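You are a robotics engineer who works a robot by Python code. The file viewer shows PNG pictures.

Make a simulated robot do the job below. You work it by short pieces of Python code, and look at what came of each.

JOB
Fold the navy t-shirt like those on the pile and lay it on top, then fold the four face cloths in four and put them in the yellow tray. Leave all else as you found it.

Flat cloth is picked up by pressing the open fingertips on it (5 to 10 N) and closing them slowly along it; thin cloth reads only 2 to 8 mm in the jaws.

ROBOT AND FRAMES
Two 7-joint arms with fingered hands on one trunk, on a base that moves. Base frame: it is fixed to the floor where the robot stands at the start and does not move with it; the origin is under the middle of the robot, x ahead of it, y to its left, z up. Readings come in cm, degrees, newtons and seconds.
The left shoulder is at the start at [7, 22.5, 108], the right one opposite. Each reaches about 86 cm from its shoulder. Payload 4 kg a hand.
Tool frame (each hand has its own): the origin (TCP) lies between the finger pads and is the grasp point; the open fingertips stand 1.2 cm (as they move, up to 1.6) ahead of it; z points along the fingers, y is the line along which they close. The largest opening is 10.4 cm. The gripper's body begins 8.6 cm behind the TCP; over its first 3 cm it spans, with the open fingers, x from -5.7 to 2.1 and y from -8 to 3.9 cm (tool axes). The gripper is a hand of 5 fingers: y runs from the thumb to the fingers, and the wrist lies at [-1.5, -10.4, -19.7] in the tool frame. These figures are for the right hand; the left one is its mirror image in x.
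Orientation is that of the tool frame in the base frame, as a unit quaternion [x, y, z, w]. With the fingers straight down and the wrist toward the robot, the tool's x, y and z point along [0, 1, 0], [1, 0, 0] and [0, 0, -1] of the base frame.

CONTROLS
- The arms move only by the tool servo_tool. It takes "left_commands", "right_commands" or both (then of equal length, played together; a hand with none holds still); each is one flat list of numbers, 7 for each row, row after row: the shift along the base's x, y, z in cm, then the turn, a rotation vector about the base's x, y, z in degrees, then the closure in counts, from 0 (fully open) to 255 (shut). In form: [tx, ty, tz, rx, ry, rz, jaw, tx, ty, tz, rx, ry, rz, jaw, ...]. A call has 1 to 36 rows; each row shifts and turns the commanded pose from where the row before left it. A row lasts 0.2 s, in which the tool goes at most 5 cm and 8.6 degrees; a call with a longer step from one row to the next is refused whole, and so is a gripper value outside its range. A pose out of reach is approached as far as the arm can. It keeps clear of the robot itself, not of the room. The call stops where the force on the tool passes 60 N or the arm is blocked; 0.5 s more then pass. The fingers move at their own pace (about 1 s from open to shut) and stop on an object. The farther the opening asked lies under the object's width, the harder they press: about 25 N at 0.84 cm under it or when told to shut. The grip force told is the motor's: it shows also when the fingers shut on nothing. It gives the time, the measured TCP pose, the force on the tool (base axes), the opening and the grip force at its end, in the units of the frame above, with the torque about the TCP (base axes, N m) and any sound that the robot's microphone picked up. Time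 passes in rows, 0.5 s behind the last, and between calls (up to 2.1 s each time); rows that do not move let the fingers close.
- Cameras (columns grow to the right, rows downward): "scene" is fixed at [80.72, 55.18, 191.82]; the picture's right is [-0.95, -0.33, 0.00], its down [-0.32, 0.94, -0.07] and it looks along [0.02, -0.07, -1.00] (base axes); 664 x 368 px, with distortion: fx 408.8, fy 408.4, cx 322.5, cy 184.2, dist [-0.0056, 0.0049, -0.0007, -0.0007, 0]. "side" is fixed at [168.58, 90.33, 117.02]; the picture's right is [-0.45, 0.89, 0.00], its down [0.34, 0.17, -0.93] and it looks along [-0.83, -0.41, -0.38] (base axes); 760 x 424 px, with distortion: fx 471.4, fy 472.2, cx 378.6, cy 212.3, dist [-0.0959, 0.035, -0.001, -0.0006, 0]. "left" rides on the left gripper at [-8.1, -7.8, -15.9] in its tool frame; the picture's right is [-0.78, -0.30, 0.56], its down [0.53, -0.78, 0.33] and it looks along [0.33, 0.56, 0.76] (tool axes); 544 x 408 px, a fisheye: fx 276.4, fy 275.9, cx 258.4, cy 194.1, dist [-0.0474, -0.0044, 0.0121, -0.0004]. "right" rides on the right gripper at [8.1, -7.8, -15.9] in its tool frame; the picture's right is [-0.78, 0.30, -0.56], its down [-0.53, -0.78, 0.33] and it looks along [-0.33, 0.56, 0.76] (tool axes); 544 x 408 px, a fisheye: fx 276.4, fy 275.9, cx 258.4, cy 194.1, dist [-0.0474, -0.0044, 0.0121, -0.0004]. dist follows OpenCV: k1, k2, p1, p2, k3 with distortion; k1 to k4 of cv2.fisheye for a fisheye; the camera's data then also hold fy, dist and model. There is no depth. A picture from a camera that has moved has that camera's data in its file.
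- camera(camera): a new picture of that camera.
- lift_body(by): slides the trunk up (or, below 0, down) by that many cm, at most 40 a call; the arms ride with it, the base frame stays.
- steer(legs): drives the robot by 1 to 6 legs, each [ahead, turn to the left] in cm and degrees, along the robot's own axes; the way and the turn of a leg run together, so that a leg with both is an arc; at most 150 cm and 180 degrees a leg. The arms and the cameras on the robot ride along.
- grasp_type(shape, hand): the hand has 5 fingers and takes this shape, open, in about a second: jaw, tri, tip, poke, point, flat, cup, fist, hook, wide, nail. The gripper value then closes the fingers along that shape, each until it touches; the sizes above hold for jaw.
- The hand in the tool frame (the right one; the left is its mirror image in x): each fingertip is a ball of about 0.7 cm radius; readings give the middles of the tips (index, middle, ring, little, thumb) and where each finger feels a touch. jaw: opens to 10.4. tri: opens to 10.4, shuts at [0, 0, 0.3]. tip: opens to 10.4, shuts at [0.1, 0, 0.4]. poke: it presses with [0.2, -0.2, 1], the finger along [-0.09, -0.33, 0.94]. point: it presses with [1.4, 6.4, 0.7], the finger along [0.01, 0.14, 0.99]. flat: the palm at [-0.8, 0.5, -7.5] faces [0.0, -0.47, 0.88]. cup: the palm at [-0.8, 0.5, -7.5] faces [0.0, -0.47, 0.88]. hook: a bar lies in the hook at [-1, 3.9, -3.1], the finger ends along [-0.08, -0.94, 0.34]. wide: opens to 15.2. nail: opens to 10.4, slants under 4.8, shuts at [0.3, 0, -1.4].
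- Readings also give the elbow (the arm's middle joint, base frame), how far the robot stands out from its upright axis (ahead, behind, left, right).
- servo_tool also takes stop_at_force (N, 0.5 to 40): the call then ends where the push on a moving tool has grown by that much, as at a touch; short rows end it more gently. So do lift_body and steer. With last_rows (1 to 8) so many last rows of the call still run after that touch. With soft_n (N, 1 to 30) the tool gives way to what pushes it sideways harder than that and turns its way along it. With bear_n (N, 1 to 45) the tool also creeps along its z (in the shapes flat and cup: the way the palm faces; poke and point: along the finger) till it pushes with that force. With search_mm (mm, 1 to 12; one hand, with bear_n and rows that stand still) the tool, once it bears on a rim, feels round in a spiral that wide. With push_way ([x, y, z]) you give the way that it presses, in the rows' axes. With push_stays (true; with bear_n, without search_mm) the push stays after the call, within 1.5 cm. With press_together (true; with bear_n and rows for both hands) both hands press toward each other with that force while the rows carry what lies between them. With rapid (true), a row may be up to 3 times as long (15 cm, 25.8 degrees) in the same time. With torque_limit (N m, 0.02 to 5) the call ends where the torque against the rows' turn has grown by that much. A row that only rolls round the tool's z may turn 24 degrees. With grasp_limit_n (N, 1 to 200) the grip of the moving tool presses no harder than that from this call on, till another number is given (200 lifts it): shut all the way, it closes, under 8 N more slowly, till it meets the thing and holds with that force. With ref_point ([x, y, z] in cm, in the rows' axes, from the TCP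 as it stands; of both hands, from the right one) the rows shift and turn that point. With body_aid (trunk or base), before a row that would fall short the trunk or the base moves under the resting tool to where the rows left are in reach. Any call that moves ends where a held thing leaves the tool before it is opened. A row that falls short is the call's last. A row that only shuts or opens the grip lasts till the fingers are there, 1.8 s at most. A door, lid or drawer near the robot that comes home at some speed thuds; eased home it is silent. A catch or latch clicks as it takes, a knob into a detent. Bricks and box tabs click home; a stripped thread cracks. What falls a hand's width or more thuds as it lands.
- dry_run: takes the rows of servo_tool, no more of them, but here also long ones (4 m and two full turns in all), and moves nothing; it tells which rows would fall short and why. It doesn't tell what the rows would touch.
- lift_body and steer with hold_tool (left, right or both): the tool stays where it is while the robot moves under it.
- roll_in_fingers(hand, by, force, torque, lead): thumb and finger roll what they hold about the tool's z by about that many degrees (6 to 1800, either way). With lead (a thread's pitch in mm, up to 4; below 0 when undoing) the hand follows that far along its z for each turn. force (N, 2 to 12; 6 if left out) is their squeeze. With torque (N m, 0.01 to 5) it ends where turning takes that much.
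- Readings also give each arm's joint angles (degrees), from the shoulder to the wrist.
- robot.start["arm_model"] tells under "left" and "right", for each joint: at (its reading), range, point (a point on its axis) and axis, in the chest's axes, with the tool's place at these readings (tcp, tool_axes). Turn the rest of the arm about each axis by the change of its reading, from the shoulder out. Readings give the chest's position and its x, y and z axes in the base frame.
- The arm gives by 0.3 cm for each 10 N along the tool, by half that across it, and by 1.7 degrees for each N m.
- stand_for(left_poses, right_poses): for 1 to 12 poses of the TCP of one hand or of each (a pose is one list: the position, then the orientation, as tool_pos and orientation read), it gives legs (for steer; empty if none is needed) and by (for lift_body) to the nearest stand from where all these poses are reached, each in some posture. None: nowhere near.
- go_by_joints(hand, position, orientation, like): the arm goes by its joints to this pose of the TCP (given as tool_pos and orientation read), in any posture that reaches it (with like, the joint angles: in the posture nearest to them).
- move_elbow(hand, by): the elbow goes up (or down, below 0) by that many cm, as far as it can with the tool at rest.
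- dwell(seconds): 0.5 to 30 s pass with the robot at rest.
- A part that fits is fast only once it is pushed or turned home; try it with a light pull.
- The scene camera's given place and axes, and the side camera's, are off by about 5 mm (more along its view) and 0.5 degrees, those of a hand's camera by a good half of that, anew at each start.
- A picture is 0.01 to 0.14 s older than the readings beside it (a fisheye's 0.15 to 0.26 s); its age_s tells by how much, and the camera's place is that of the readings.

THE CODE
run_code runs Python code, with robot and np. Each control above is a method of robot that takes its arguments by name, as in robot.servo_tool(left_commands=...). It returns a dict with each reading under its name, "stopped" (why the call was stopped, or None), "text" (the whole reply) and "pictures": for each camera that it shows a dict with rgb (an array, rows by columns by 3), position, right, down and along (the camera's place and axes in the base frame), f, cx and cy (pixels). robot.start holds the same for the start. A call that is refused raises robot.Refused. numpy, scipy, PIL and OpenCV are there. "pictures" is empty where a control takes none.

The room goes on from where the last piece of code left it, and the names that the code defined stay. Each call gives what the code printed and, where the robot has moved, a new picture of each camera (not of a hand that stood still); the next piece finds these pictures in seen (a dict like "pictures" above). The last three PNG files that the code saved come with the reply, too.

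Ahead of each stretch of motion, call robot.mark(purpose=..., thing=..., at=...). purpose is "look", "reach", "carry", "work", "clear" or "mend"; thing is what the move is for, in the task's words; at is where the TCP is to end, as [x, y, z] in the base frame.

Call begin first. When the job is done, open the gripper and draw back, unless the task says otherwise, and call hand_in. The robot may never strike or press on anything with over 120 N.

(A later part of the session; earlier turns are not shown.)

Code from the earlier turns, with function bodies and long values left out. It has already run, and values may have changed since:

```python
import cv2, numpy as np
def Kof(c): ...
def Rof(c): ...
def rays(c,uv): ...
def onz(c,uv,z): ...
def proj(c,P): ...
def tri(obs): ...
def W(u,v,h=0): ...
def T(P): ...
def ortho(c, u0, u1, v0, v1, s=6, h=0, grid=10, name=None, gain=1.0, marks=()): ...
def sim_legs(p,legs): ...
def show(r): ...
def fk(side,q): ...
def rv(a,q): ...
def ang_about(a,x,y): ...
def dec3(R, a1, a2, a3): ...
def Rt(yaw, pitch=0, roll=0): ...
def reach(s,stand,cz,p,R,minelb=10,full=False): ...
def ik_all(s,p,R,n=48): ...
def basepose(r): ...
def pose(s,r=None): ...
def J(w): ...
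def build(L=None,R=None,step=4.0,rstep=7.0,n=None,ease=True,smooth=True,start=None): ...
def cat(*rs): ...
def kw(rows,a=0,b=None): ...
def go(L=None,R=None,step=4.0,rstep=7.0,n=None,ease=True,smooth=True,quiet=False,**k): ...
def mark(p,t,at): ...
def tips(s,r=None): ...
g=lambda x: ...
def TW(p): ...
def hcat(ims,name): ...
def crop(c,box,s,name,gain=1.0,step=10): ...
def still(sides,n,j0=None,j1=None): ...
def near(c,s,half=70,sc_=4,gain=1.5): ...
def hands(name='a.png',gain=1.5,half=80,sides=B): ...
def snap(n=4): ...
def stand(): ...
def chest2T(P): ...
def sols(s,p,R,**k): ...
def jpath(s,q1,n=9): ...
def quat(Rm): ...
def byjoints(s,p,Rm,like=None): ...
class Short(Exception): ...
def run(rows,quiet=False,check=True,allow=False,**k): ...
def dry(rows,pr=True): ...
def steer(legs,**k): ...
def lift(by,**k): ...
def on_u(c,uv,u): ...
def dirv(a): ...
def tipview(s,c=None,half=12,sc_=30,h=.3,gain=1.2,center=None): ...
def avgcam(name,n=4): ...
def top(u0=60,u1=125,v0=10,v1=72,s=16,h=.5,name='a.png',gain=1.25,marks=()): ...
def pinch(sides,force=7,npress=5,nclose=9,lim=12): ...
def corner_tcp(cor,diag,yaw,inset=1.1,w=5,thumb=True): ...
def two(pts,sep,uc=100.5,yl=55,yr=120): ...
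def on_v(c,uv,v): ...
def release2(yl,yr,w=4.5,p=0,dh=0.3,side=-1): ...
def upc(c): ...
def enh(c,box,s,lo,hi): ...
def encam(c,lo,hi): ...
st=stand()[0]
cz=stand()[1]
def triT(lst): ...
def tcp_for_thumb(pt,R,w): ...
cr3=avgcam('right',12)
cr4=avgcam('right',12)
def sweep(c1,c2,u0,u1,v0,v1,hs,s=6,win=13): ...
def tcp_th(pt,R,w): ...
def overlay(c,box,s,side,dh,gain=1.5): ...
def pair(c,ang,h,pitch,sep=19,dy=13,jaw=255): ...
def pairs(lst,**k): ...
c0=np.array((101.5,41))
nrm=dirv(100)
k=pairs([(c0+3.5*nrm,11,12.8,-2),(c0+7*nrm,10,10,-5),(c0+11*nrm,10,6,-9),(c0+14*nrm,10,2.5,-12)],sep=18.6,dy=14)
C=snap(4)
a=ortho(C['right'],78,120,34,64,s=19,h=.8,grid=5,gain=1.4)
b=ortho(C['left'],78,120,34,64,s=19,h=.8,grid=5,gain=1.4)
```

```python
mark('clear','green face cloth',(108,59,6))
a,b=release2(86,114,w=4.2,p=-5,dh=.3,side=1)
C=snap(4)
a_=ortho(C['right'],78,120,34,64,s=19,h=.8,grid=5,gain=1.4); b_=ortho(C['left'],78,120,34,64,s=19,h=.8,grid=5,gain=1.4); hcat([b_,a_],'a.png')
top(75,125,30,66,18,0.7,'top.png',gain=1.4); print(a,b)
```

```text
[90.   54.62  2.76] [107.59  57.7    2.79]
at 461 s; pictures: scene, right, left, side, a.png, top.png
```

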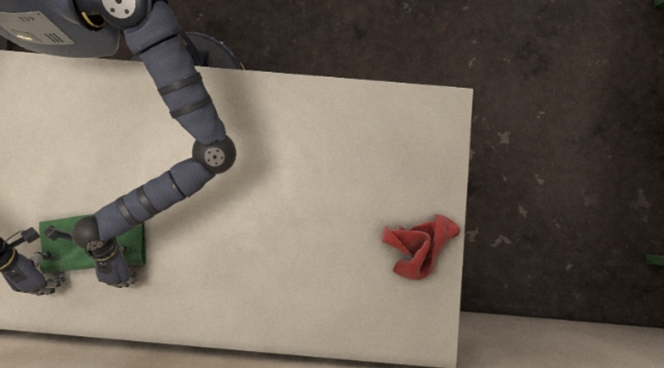

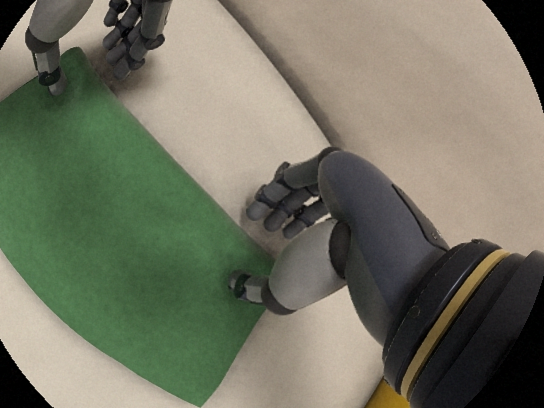

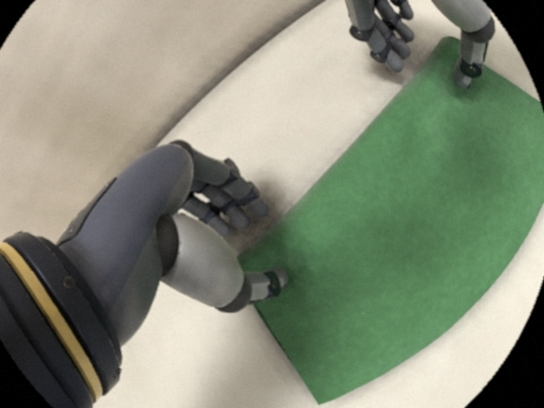

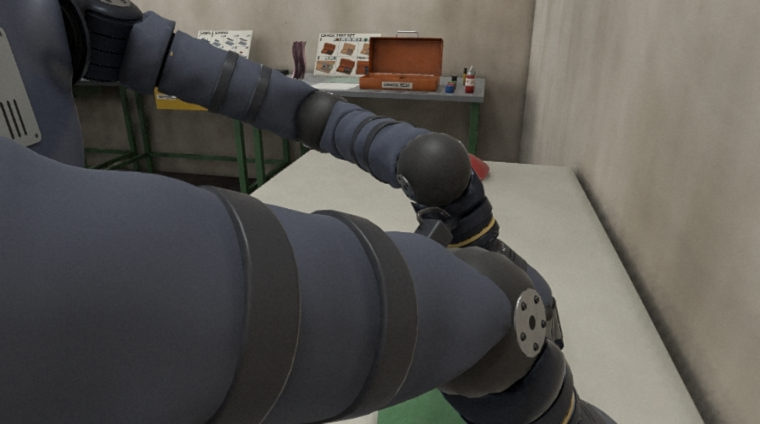

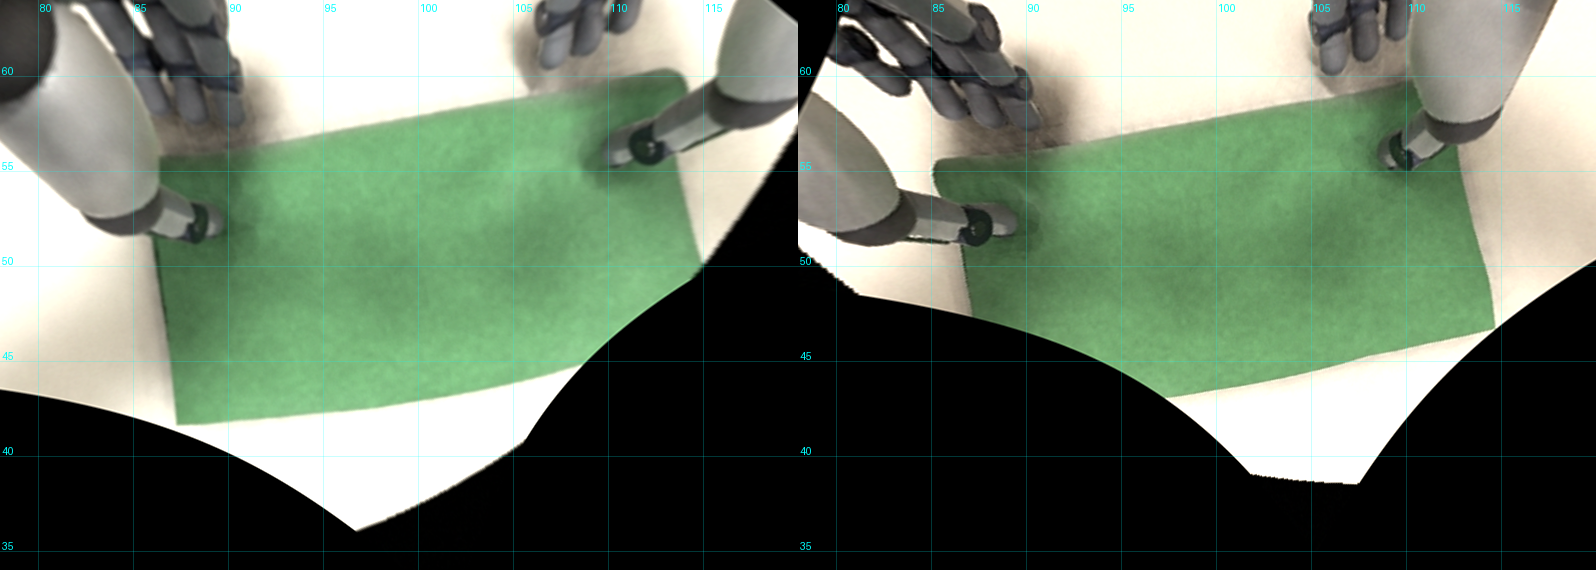

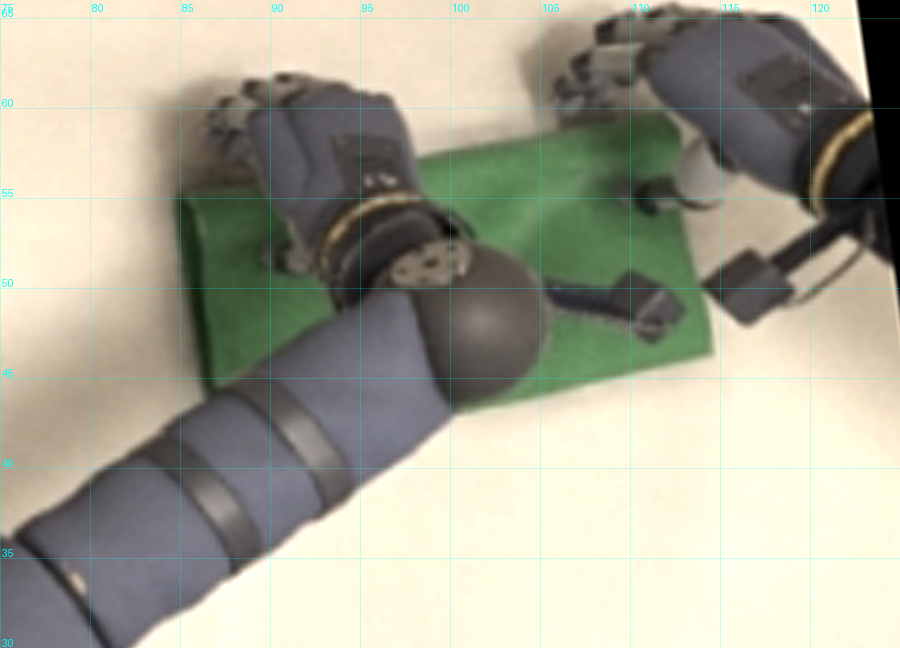

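```python
mark('reach','green face cloth: middle of the half fold',(99.9,50.9,2))
Lp=[((88,54.6,8),Rt(88,0),J(4.4)),((70,52,14),Rt(106,5),J(4.5)),((45,46,15),Rt(135,12),J(4.5)),((29,41.5,12),Rt(150,15),J(4.5))]
Rp=[((108,57.5,7.5),Rt(120,-3),J(4.6)),((105,54.5,8.5),Rt(150,1),J(5.5)),((101,51.5,6.5),Rt(182,2),J(6)),((99.9,50.9,3.8),Rt(189.5,2),J(6))]
r=go(L=Lp,R=Rp,step=4.4,rstep=7.5)
C=snap(5)
top(78,122,34,66,20,0.8,'top.png',gain=1.4)
ortho(C['right'],78,122,34,66,s=20,h=.8,grid=5,gain=1.4,marks=[t[:2] for t in tips('right')],name='b.png')
crop(C['left'],(200,130,400,310),5,'a.png',gain=1.3)
```

```text
t 465.4 stopped None base [100.71  -6.72  89.85] chest z 116.04
  left uvh [28.93 41.45 11.97] F [3.7, -0.4, -1.2] w 4.34 gf 0.0 q [47.2, 89.7, -60.4, 86.1, 37.9, -55.3, 79.4] elb [45.29  2.47 35.4 ]
  right uvh [99.87 50.79  3.79] F [3.1, 0.6, -0.5] w 5.74 gf 0.1 q [77.7, 17.1, -92.0, 62.3, 118.0, -59.5, -66.3] elb [131.16  31.59  29.  ]
at 465 s; pictures: scene, right, left, side, top.png, b.png, a.png
```

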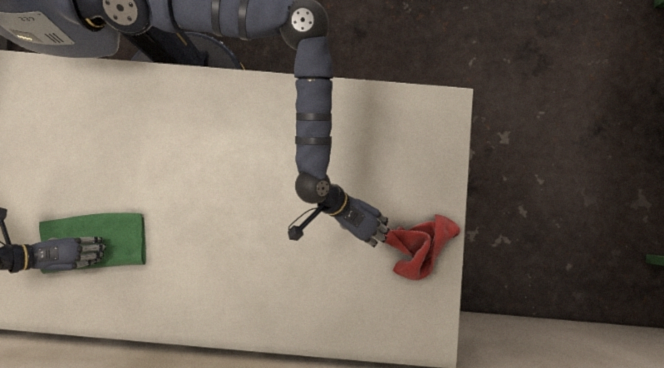

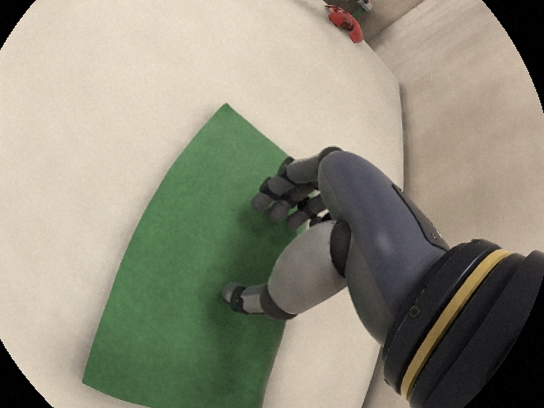

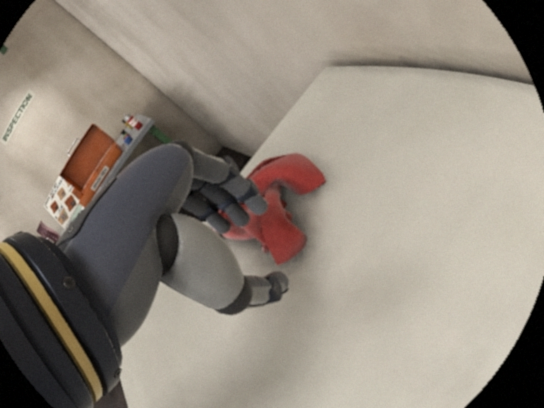

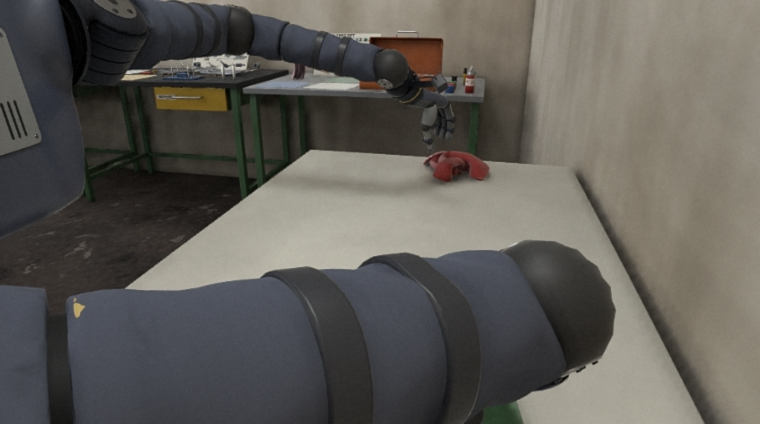

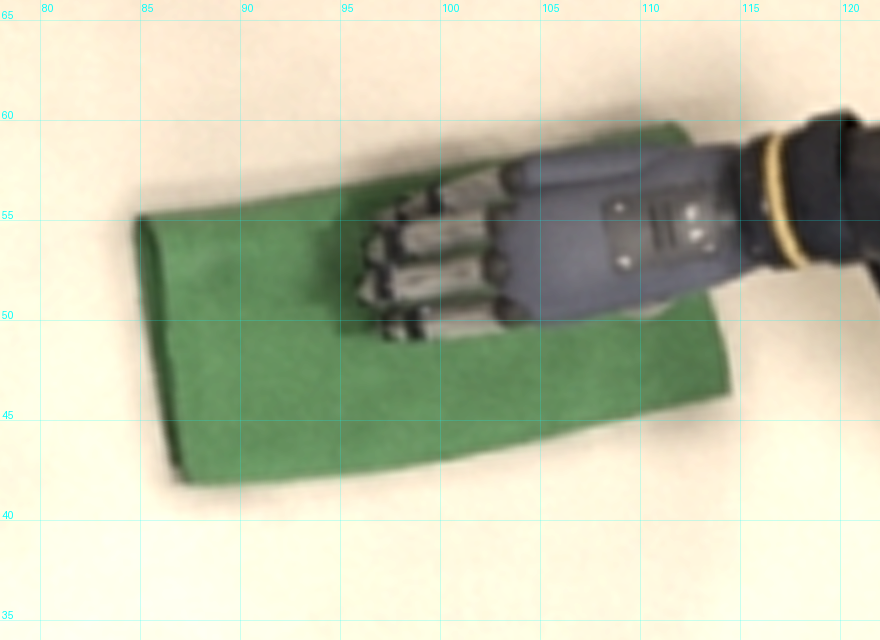

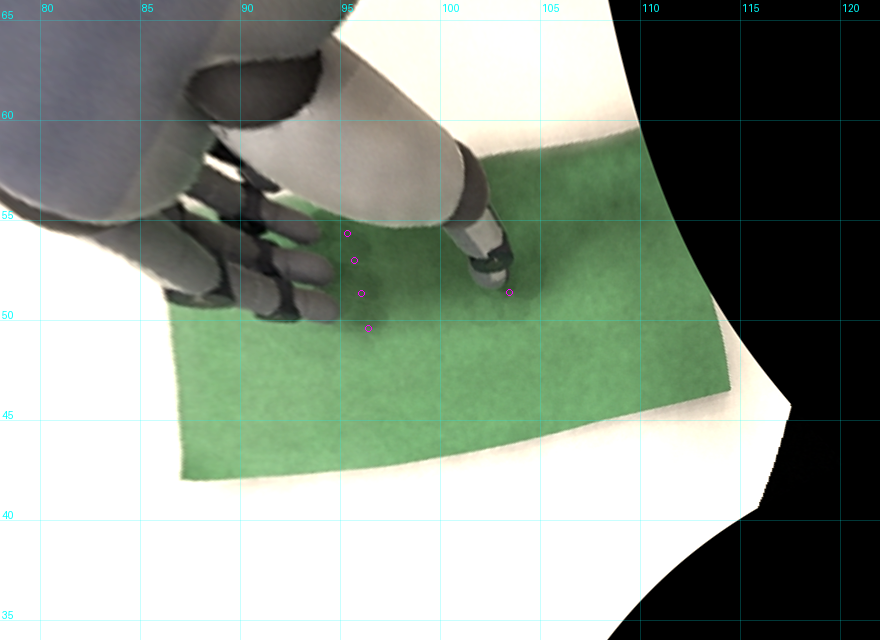

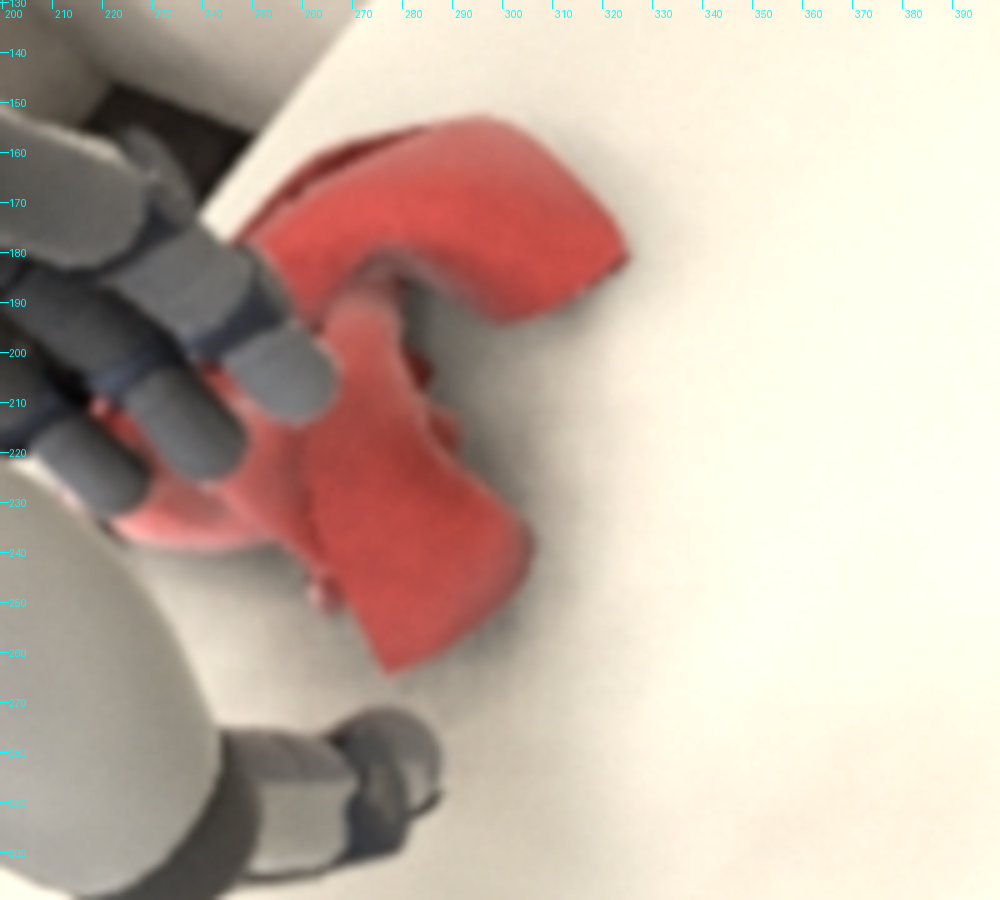

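```python
mark('work','green face cloth: pinch the middle and lift to fold in four',(99.8,50.5,18))
go(R=[((99.8,50.5,2.0),Rt(189.5,2),J(6))],n=2,ease=False,quiet=True)
r=pinch(['right'],force=8,npress=5,nclose=10)
p=pose('right')[0]
go(R=[((99.8,50.5,p[2]+2),Rt(189.5,2),255)],n=3,ease=False,quiet=True)
r=go(R=[((100,50.3,12),Rt(189.5,1),255),((101.5,49.5,18),Rt(182,0),255)],step=2.5)
C=snap(4)
crop(C['scene'],(10,190,130,280),8,'top.png',gain=1.5)
crop(C['right'],(110,160,330,350),4,'a.png',gain=1.5)
crop(C['side'],(330,220,580,424),4,'b.png',gain=1.6)
```

```text
t 470.6 stopped None base [100.67  -6.81  89.85] chest z 116.04
  left uvh [28.94 41.4  12.  ] F [1.5, 0.4, -3.2] w 4.34 gf 0.0 q [47.2, 89.7, -60.4, 86.1, 37.9, -55.4, 79.4] elb [45.29  2.47 35.4 ]
  right uvh [99.64 50.5   1.45] F [0.4, 1.4, 7.8] w 1.75 gf 12.3 q [74.9, 16.4, -91.5, 61.0, 116.8, -58.2, -68.6] elb [130.77  31.28  27.5 ]
t 473.8 stopped None base [100.7   -6.72  89.85] chest z 115.93
  left uvh [28.96 41.47 11.98] F [3.2, -1.9, -0.6] w 4.34 gf 0.1 q [47.3, 89.7, -60.4, 86.2, 38.0, -55.5, 79.2] elb [45.29  2.47 35.3 ]
  right uvh [101.5   49.52  18.06] F [1.6, 0.1, -1.5] w 1.34 gf 12.4 q [92.6, 24.9, -90.7, 77.7, 117.5, -62.7, -45.0] elb [135.42  30.92  37.2 ]
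at 475 s; pictures: scene, right, side, top.png, a.png, b.png
```

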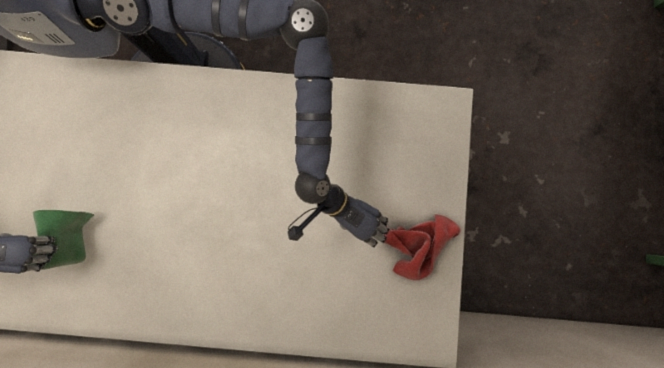

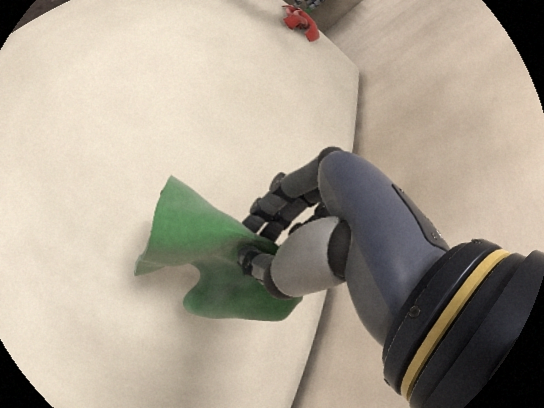

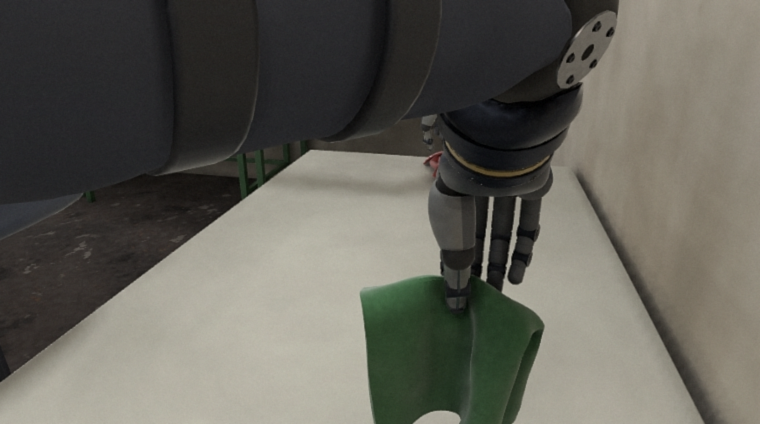

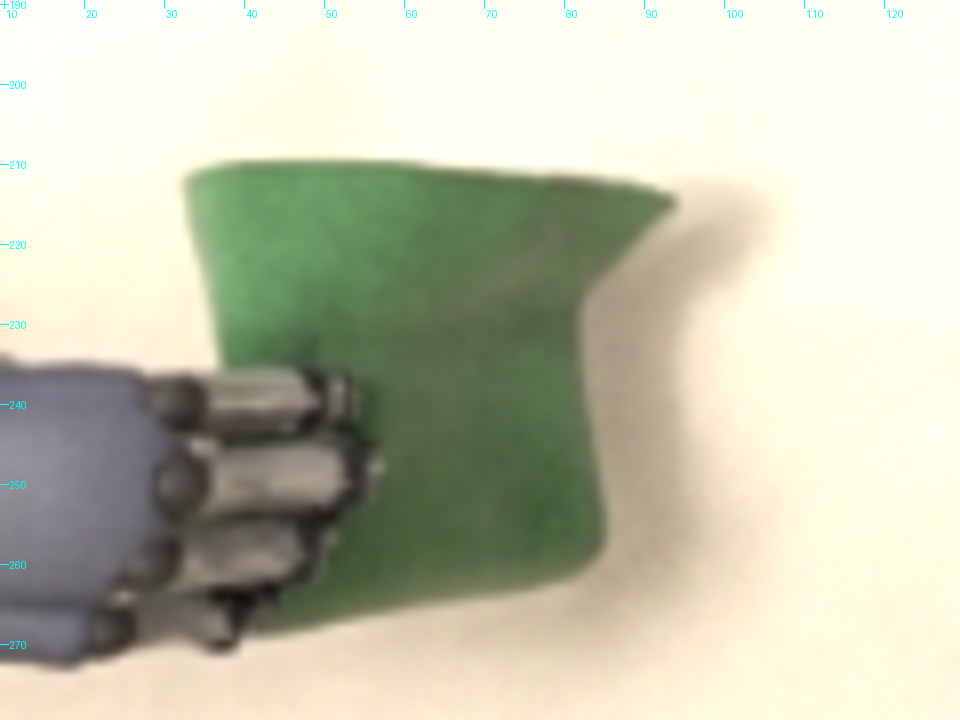

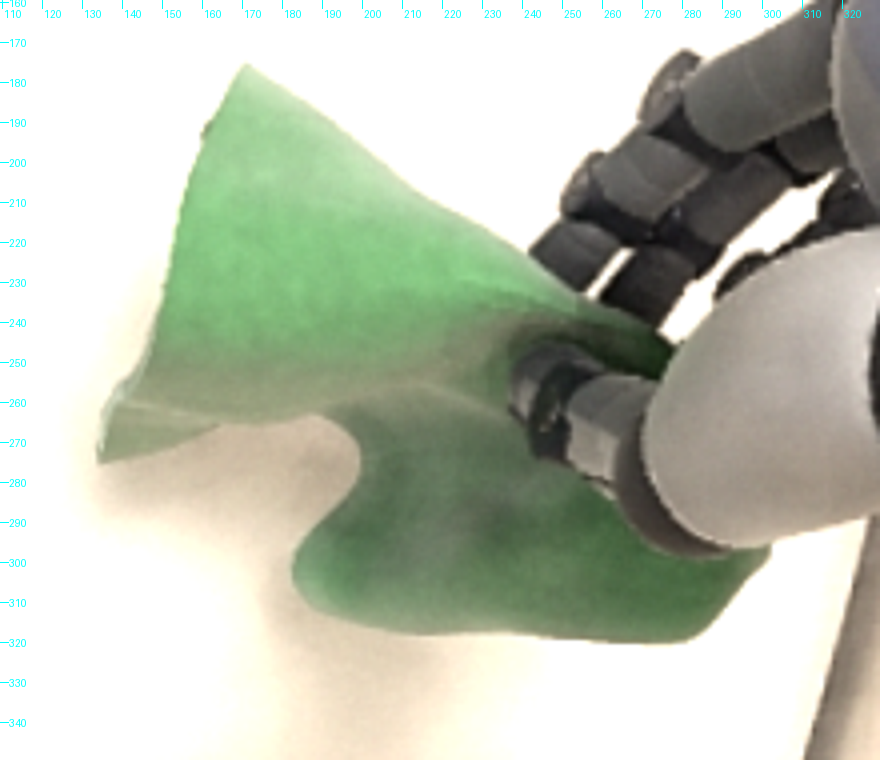

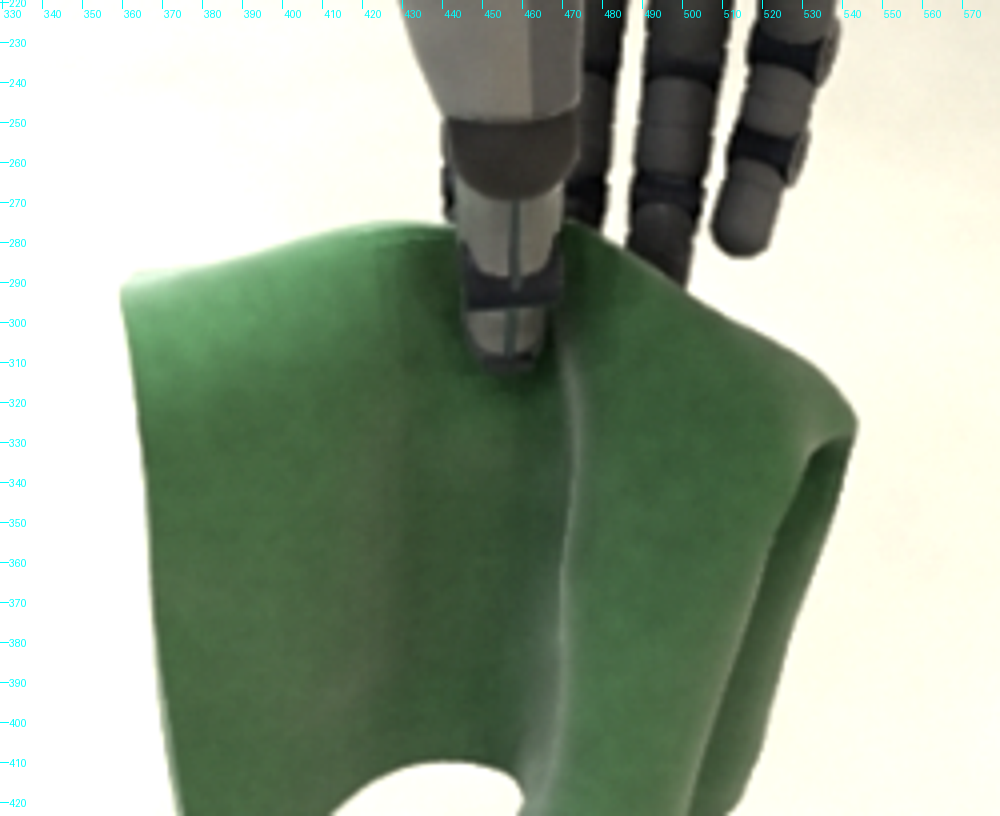

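```python
print('print on shirt',triT([(cr3,(341,343)),(cr4,(322,303))]))
Rp=[((125,46.5,24),Rt(142,0,-3),255),((150,42.5,24.5),Rt(104,0,-6),255),((161,41.3,23),Rt(91,0,-7),255),((162.3,41.3,17.5),Rt(90,0,-7),255)]
Rq=[((162.3,46.5,14.3),Rt(90,-3,-6),255),((162.3,52.5,10.5),Rt(90,-7,-4),255),((162.3,55.5,8),Rt(90,-9,-2),255),((162.3,58,5),Rt(90,-10,-1),255),((162.3,59.4,2.9),Rt(90,-10,0),255)]
print([reach('right',st,cz,p,R) for p,R,j in Rp+Rq])
mark('carry','green face cloth: to the yellow tray',(162.3,41.3,17.5))
r=go(R=Rp,step=4,rstep=7)
cr=avgcam('right',4)
crop(cr,(60,80,400,408),3,'a.png',gain=1.3)
```

```text
print on shirt (array([179.68,  12.4 , -13.59]), [0.55, 0.55])
[39, 43, 52, 53, 57, 50, 28, -1, -1]
t 479.4 stopped None base [100.71  -6.72  89.85] chest z 116.0
  left uvh [28.97 41.47 11.98] F [1.9, -1.1, -1.4] w 4.34 gf 0.1 q [47.2, 89.7, -60.4, 86.1, 37.9, -55.4, 79.3] elb [45.29  2.47 35.3 ]
  right uvh [162.22  41.32  17.44] F [0.6, -1.9, 0.0] w 0.91 gf 11.6 q [95.0, 93.0, -92.3, 87.5, 87.2, -55.6, -7.6] elb [156.27   0.39  35.8 ]
at 480 s; pictures: scene, right, side, a.png
```

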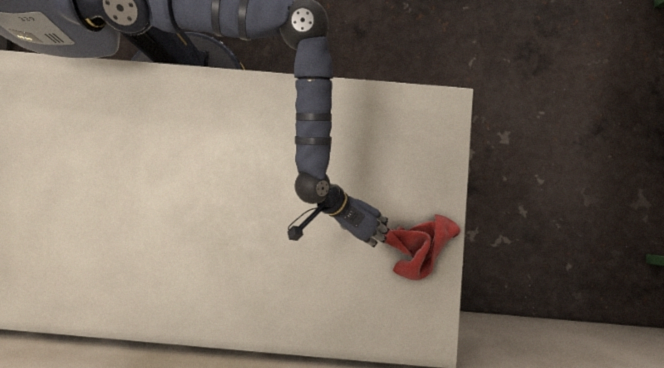

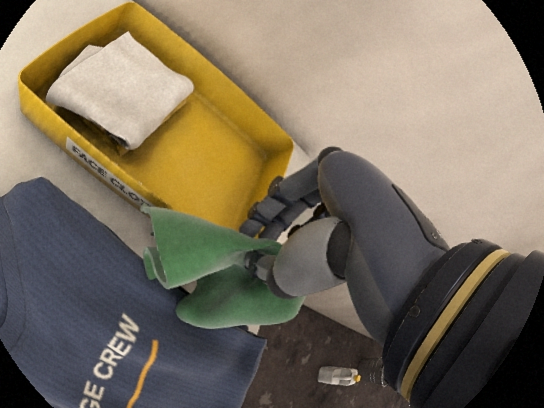

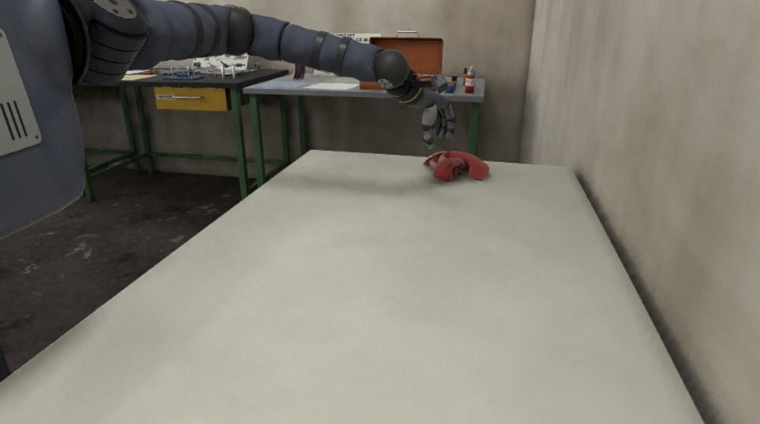

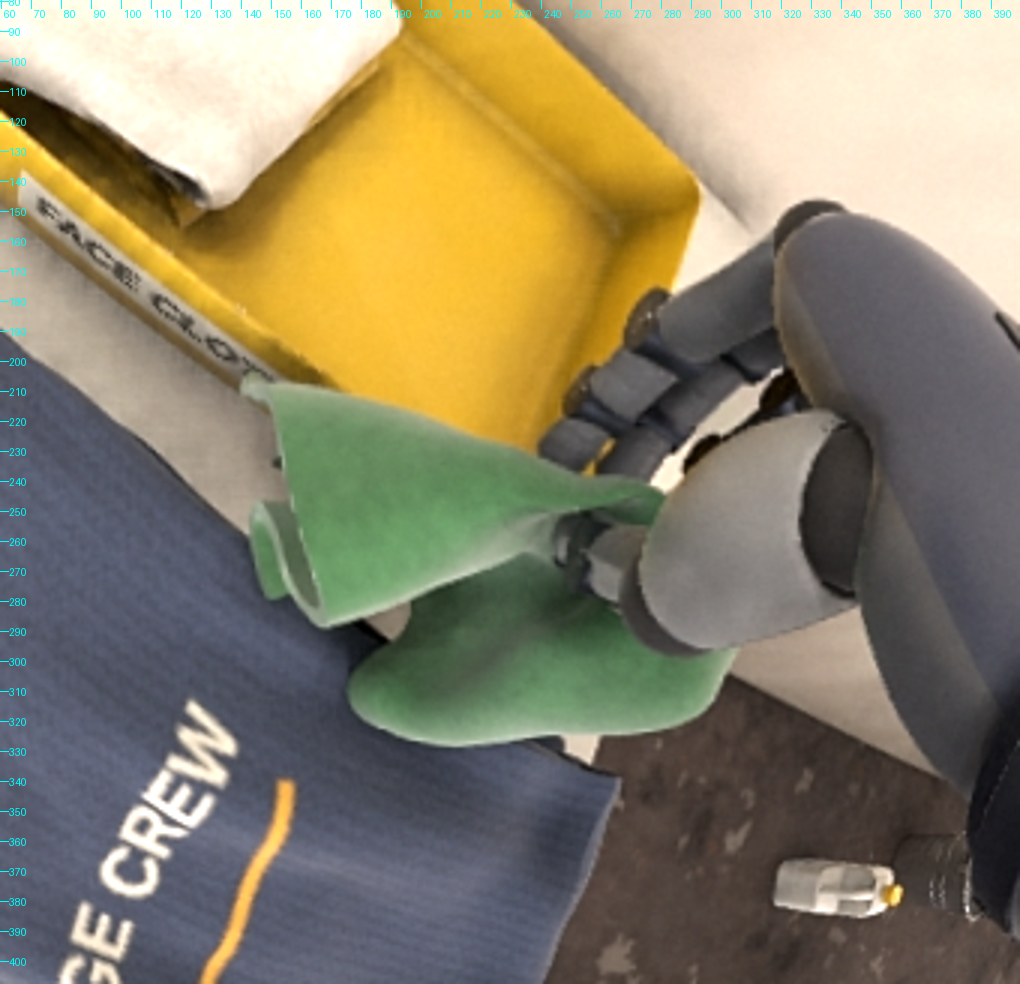

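```python
for yaw in (90,85):
  for pt in (-8,-3,2):
    print(yaw,pt,[[reach('right',st,cz,p,Rt(yaw,pt,ro)) for p in [(162.3,58,5),(162.3,59.4,2.9),(162.3,60.2,3.4)]] for ro in (0,-6,-12)])
print([reach('right',st,cz-6,p,Rt(88,-6,-6)) for p in [(162.3,58,5),(162.3,59.4,2.9),(162.3,60.2,3.4)]])
ortho(cr,132,176,30,72,s=22,h=4,grid=5,name='b.png',gain=1.2)
print('print on shirt',triT([(cr,(131,322)),(cr4,(324,304))]))
```

```text
90 -8 [[-1, -1, -1], [11, -1, -1], [28, -1, -1]]
90 -3 [[11, -1, -1], [29, -1, -1], [38, 26, 20]]
90 2 [[28, -1, -1], [38, 26, 20], [45, 36, 32]]
85 -8 [[-1, -1, -1], [18, -1, -1], [30, -1, -1]]
85 -3 [[22, -1, -1], [32, 17, -1], [40, 29, 23]]
85 2 [[33, 18, -1], [41, 31, 26], [47, 38, 34]]
[30, 14, -1]
print on shirt (array([155.63,  29.83,  12.43]), [3.82, 3.82])
at 480 s; pictures: b.png
```

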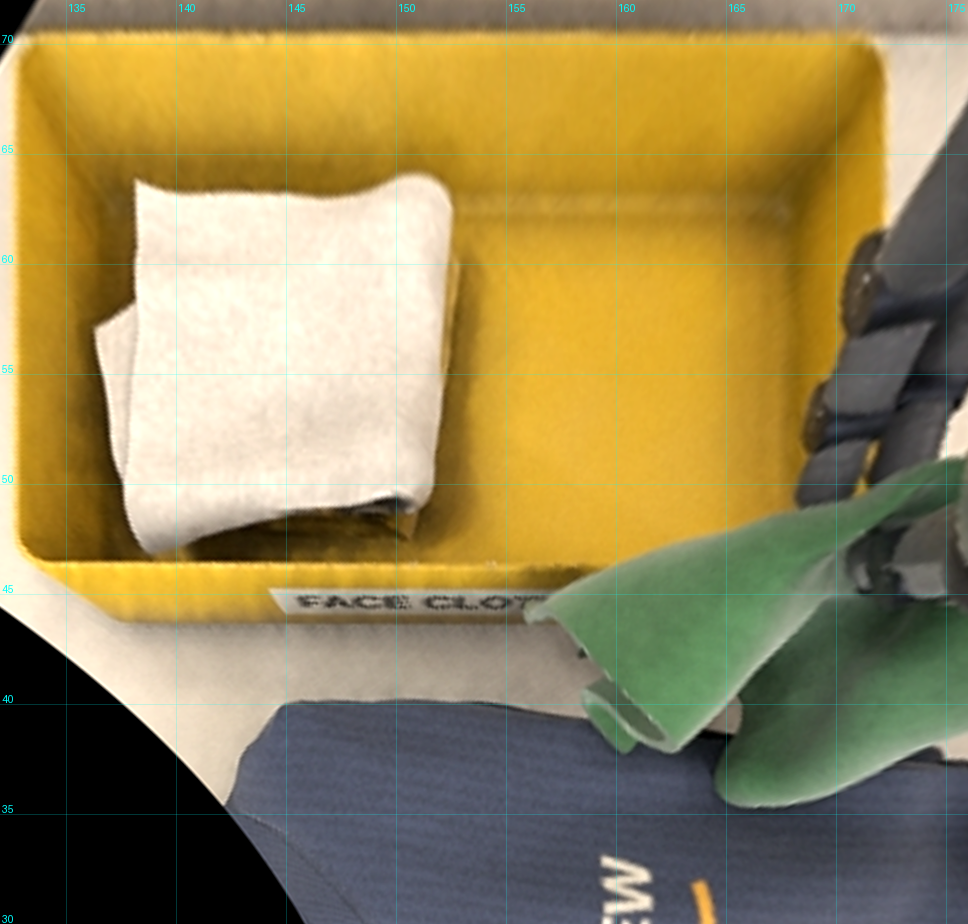

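```python
mark('carry','green face cloth: lay into the yellow tray',(161.8,59,3))
Rq=[((162.1,44,15.8),Rt(90,-2,-7),255),((162,47.5,13.6),Rt(89,-4,-7),255),((161.9,52.5,10.3),Rt(88,-6,-7),255),((161.8,55.5,7.8),Rt(88,-4,-8),255),((161.8,57.8,5.0),Rt(88,-2,-8),255)]
print([reach('right',st,cz,p,R) for p,R,j in Rq],reach('right',st,cz,(161.8,59,3),Rt(88,-1,-9)),reach('right',st,cz,(161.8,60.2,3.4),Rt(88,2,-9)))
r=go(R=Rq,step=2.4)
cr=avgcam('right',4)
crop(cr,(60,120,400,408),3,'a.png',gain=1.3)
ortho(cr,140,176,38,70,s=26,h=2,grid=5,name='b.png',gain=1.2)
```

```text
[56, 58, 56, 48, 38] 32 31
t 482.5 stopped None base [100.71  -6.7   89.85] chest z 116.03
  left uvh [28.97 41.49 11.96] F [2.6, 0.8, -0.8] w 4.34 gf 0.1 q [47.2, 89.7, -60.4, 86.1, 37.9, -55.4, 79.4] elb [45.29  2.47 35.4 ]
  right uvh [161.85  57.78   5.  ] F [0.6, -1.9, 1.0] w 0.91 gf 11.6 q [78.5, 56.6, -93.1, 40.8, 98.6, -41.0, -18.8] elb [149.77  19.56  31.9 ]
at 483 s; pictures: scene, right, side, a.png, b.png
```

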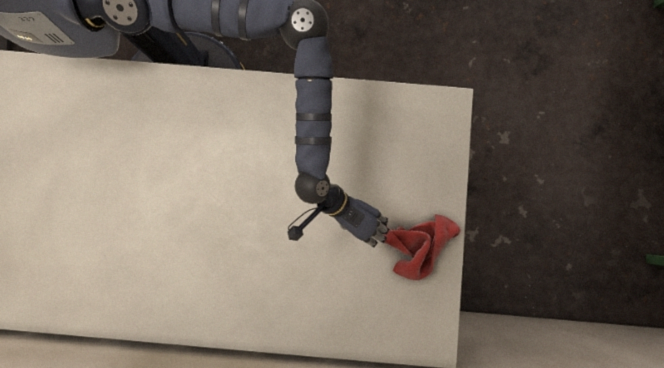

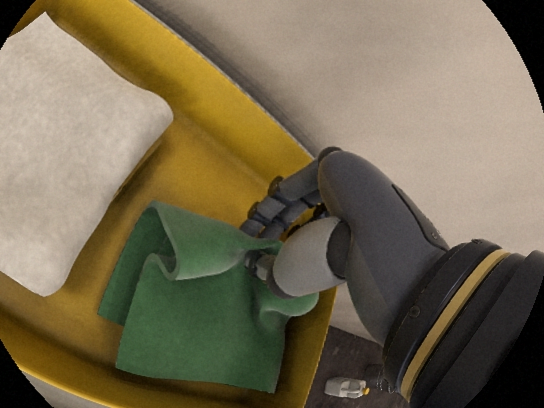

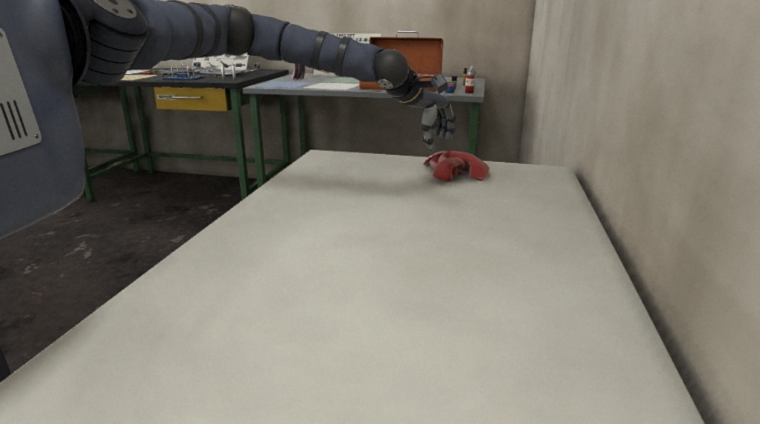

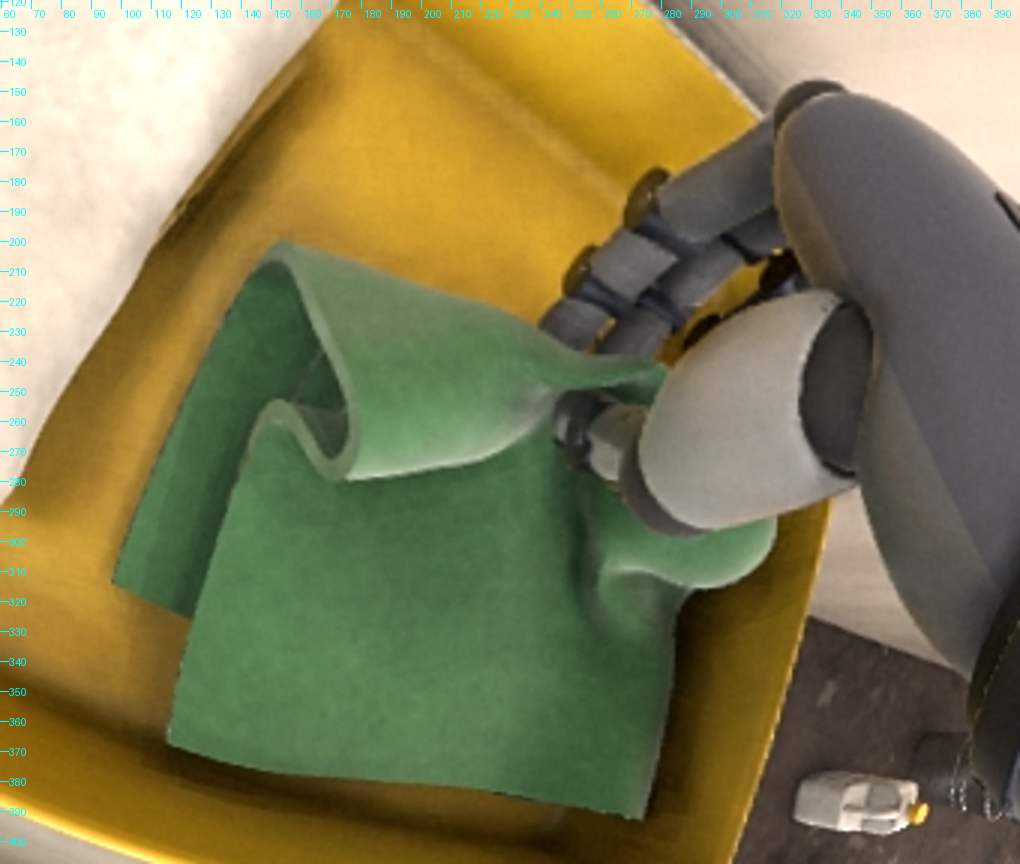

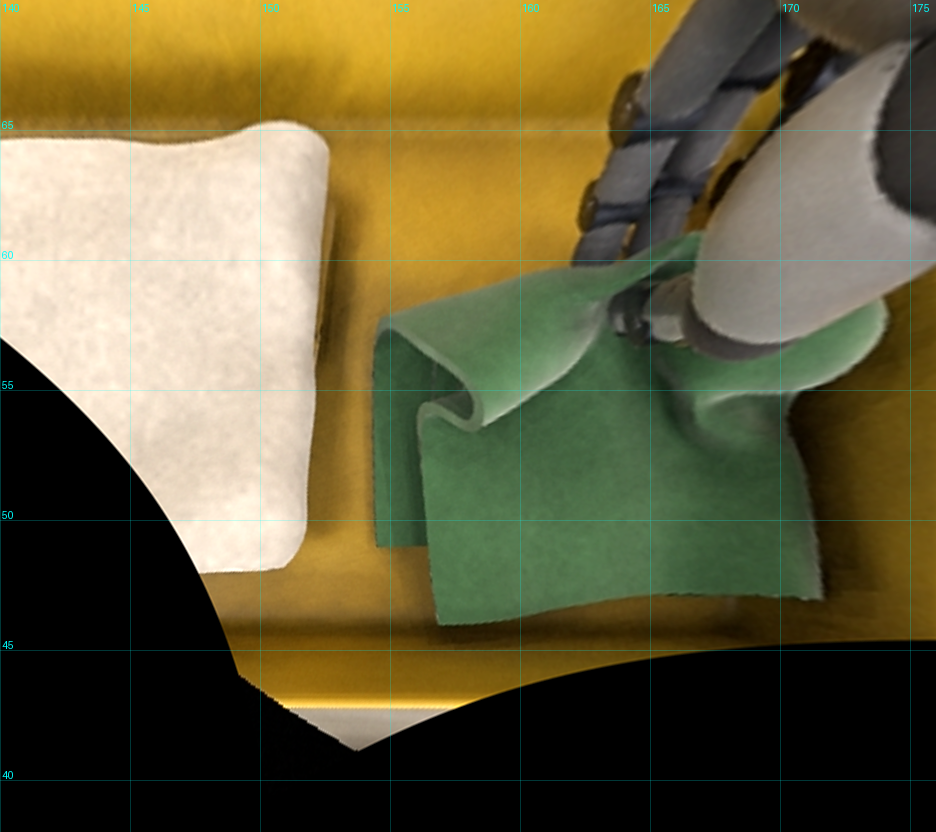

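```python
go(R=[((161.5,59.2,2.9),Rt(88,-2,-9),255)],n=3,ease=False,quiet=True)
mark('clear','green face cloth',(161.5,60.3,3.3))
r=go(R=[((161.5,60.4,3.2),Rt(88,2,-9),J(3.8))],n=5,ease=False)
cr=avgcam('right',4); print(tips('right').round(1))
crop(cr,(60,120,400,408),3,'a.png',gain=1.3)
ortho(cr,140,176,38,70,s=26,h=2,grid=5,name='b.png',gain=1.2)
```

```text
t 485.0 stopped None base [100.71  -6.71  89.86] chest z 116.03
  left uvh [28.97 41.47 11.97] F [2.7, -0.9, -2.1] w 4.34 gf 0.1 q [47.2, 89.7, -60.4, 86.1, 37.9, -55.4, 79.4] elb [45.29  2.47 35.4 ]
  right uvh [161.45  60.55   3.18] F [0.6, -2.0, -0.3] w 4.22 gf 0.1 q [74.4, 50.8, -88.8, 31.8, 101.9, -36.4, -25.1] elb [147.55  21.77  29.9 ]
[[161.1  63.2   2.9]
 [162.6  63.1   3. ]
 [164.3  63.    3.6]
 [165.7  63.1   5.2]
 [161.3  57.2   2.9]]
at 485 s; pictures: scene, right, side, a.png, b.png
```

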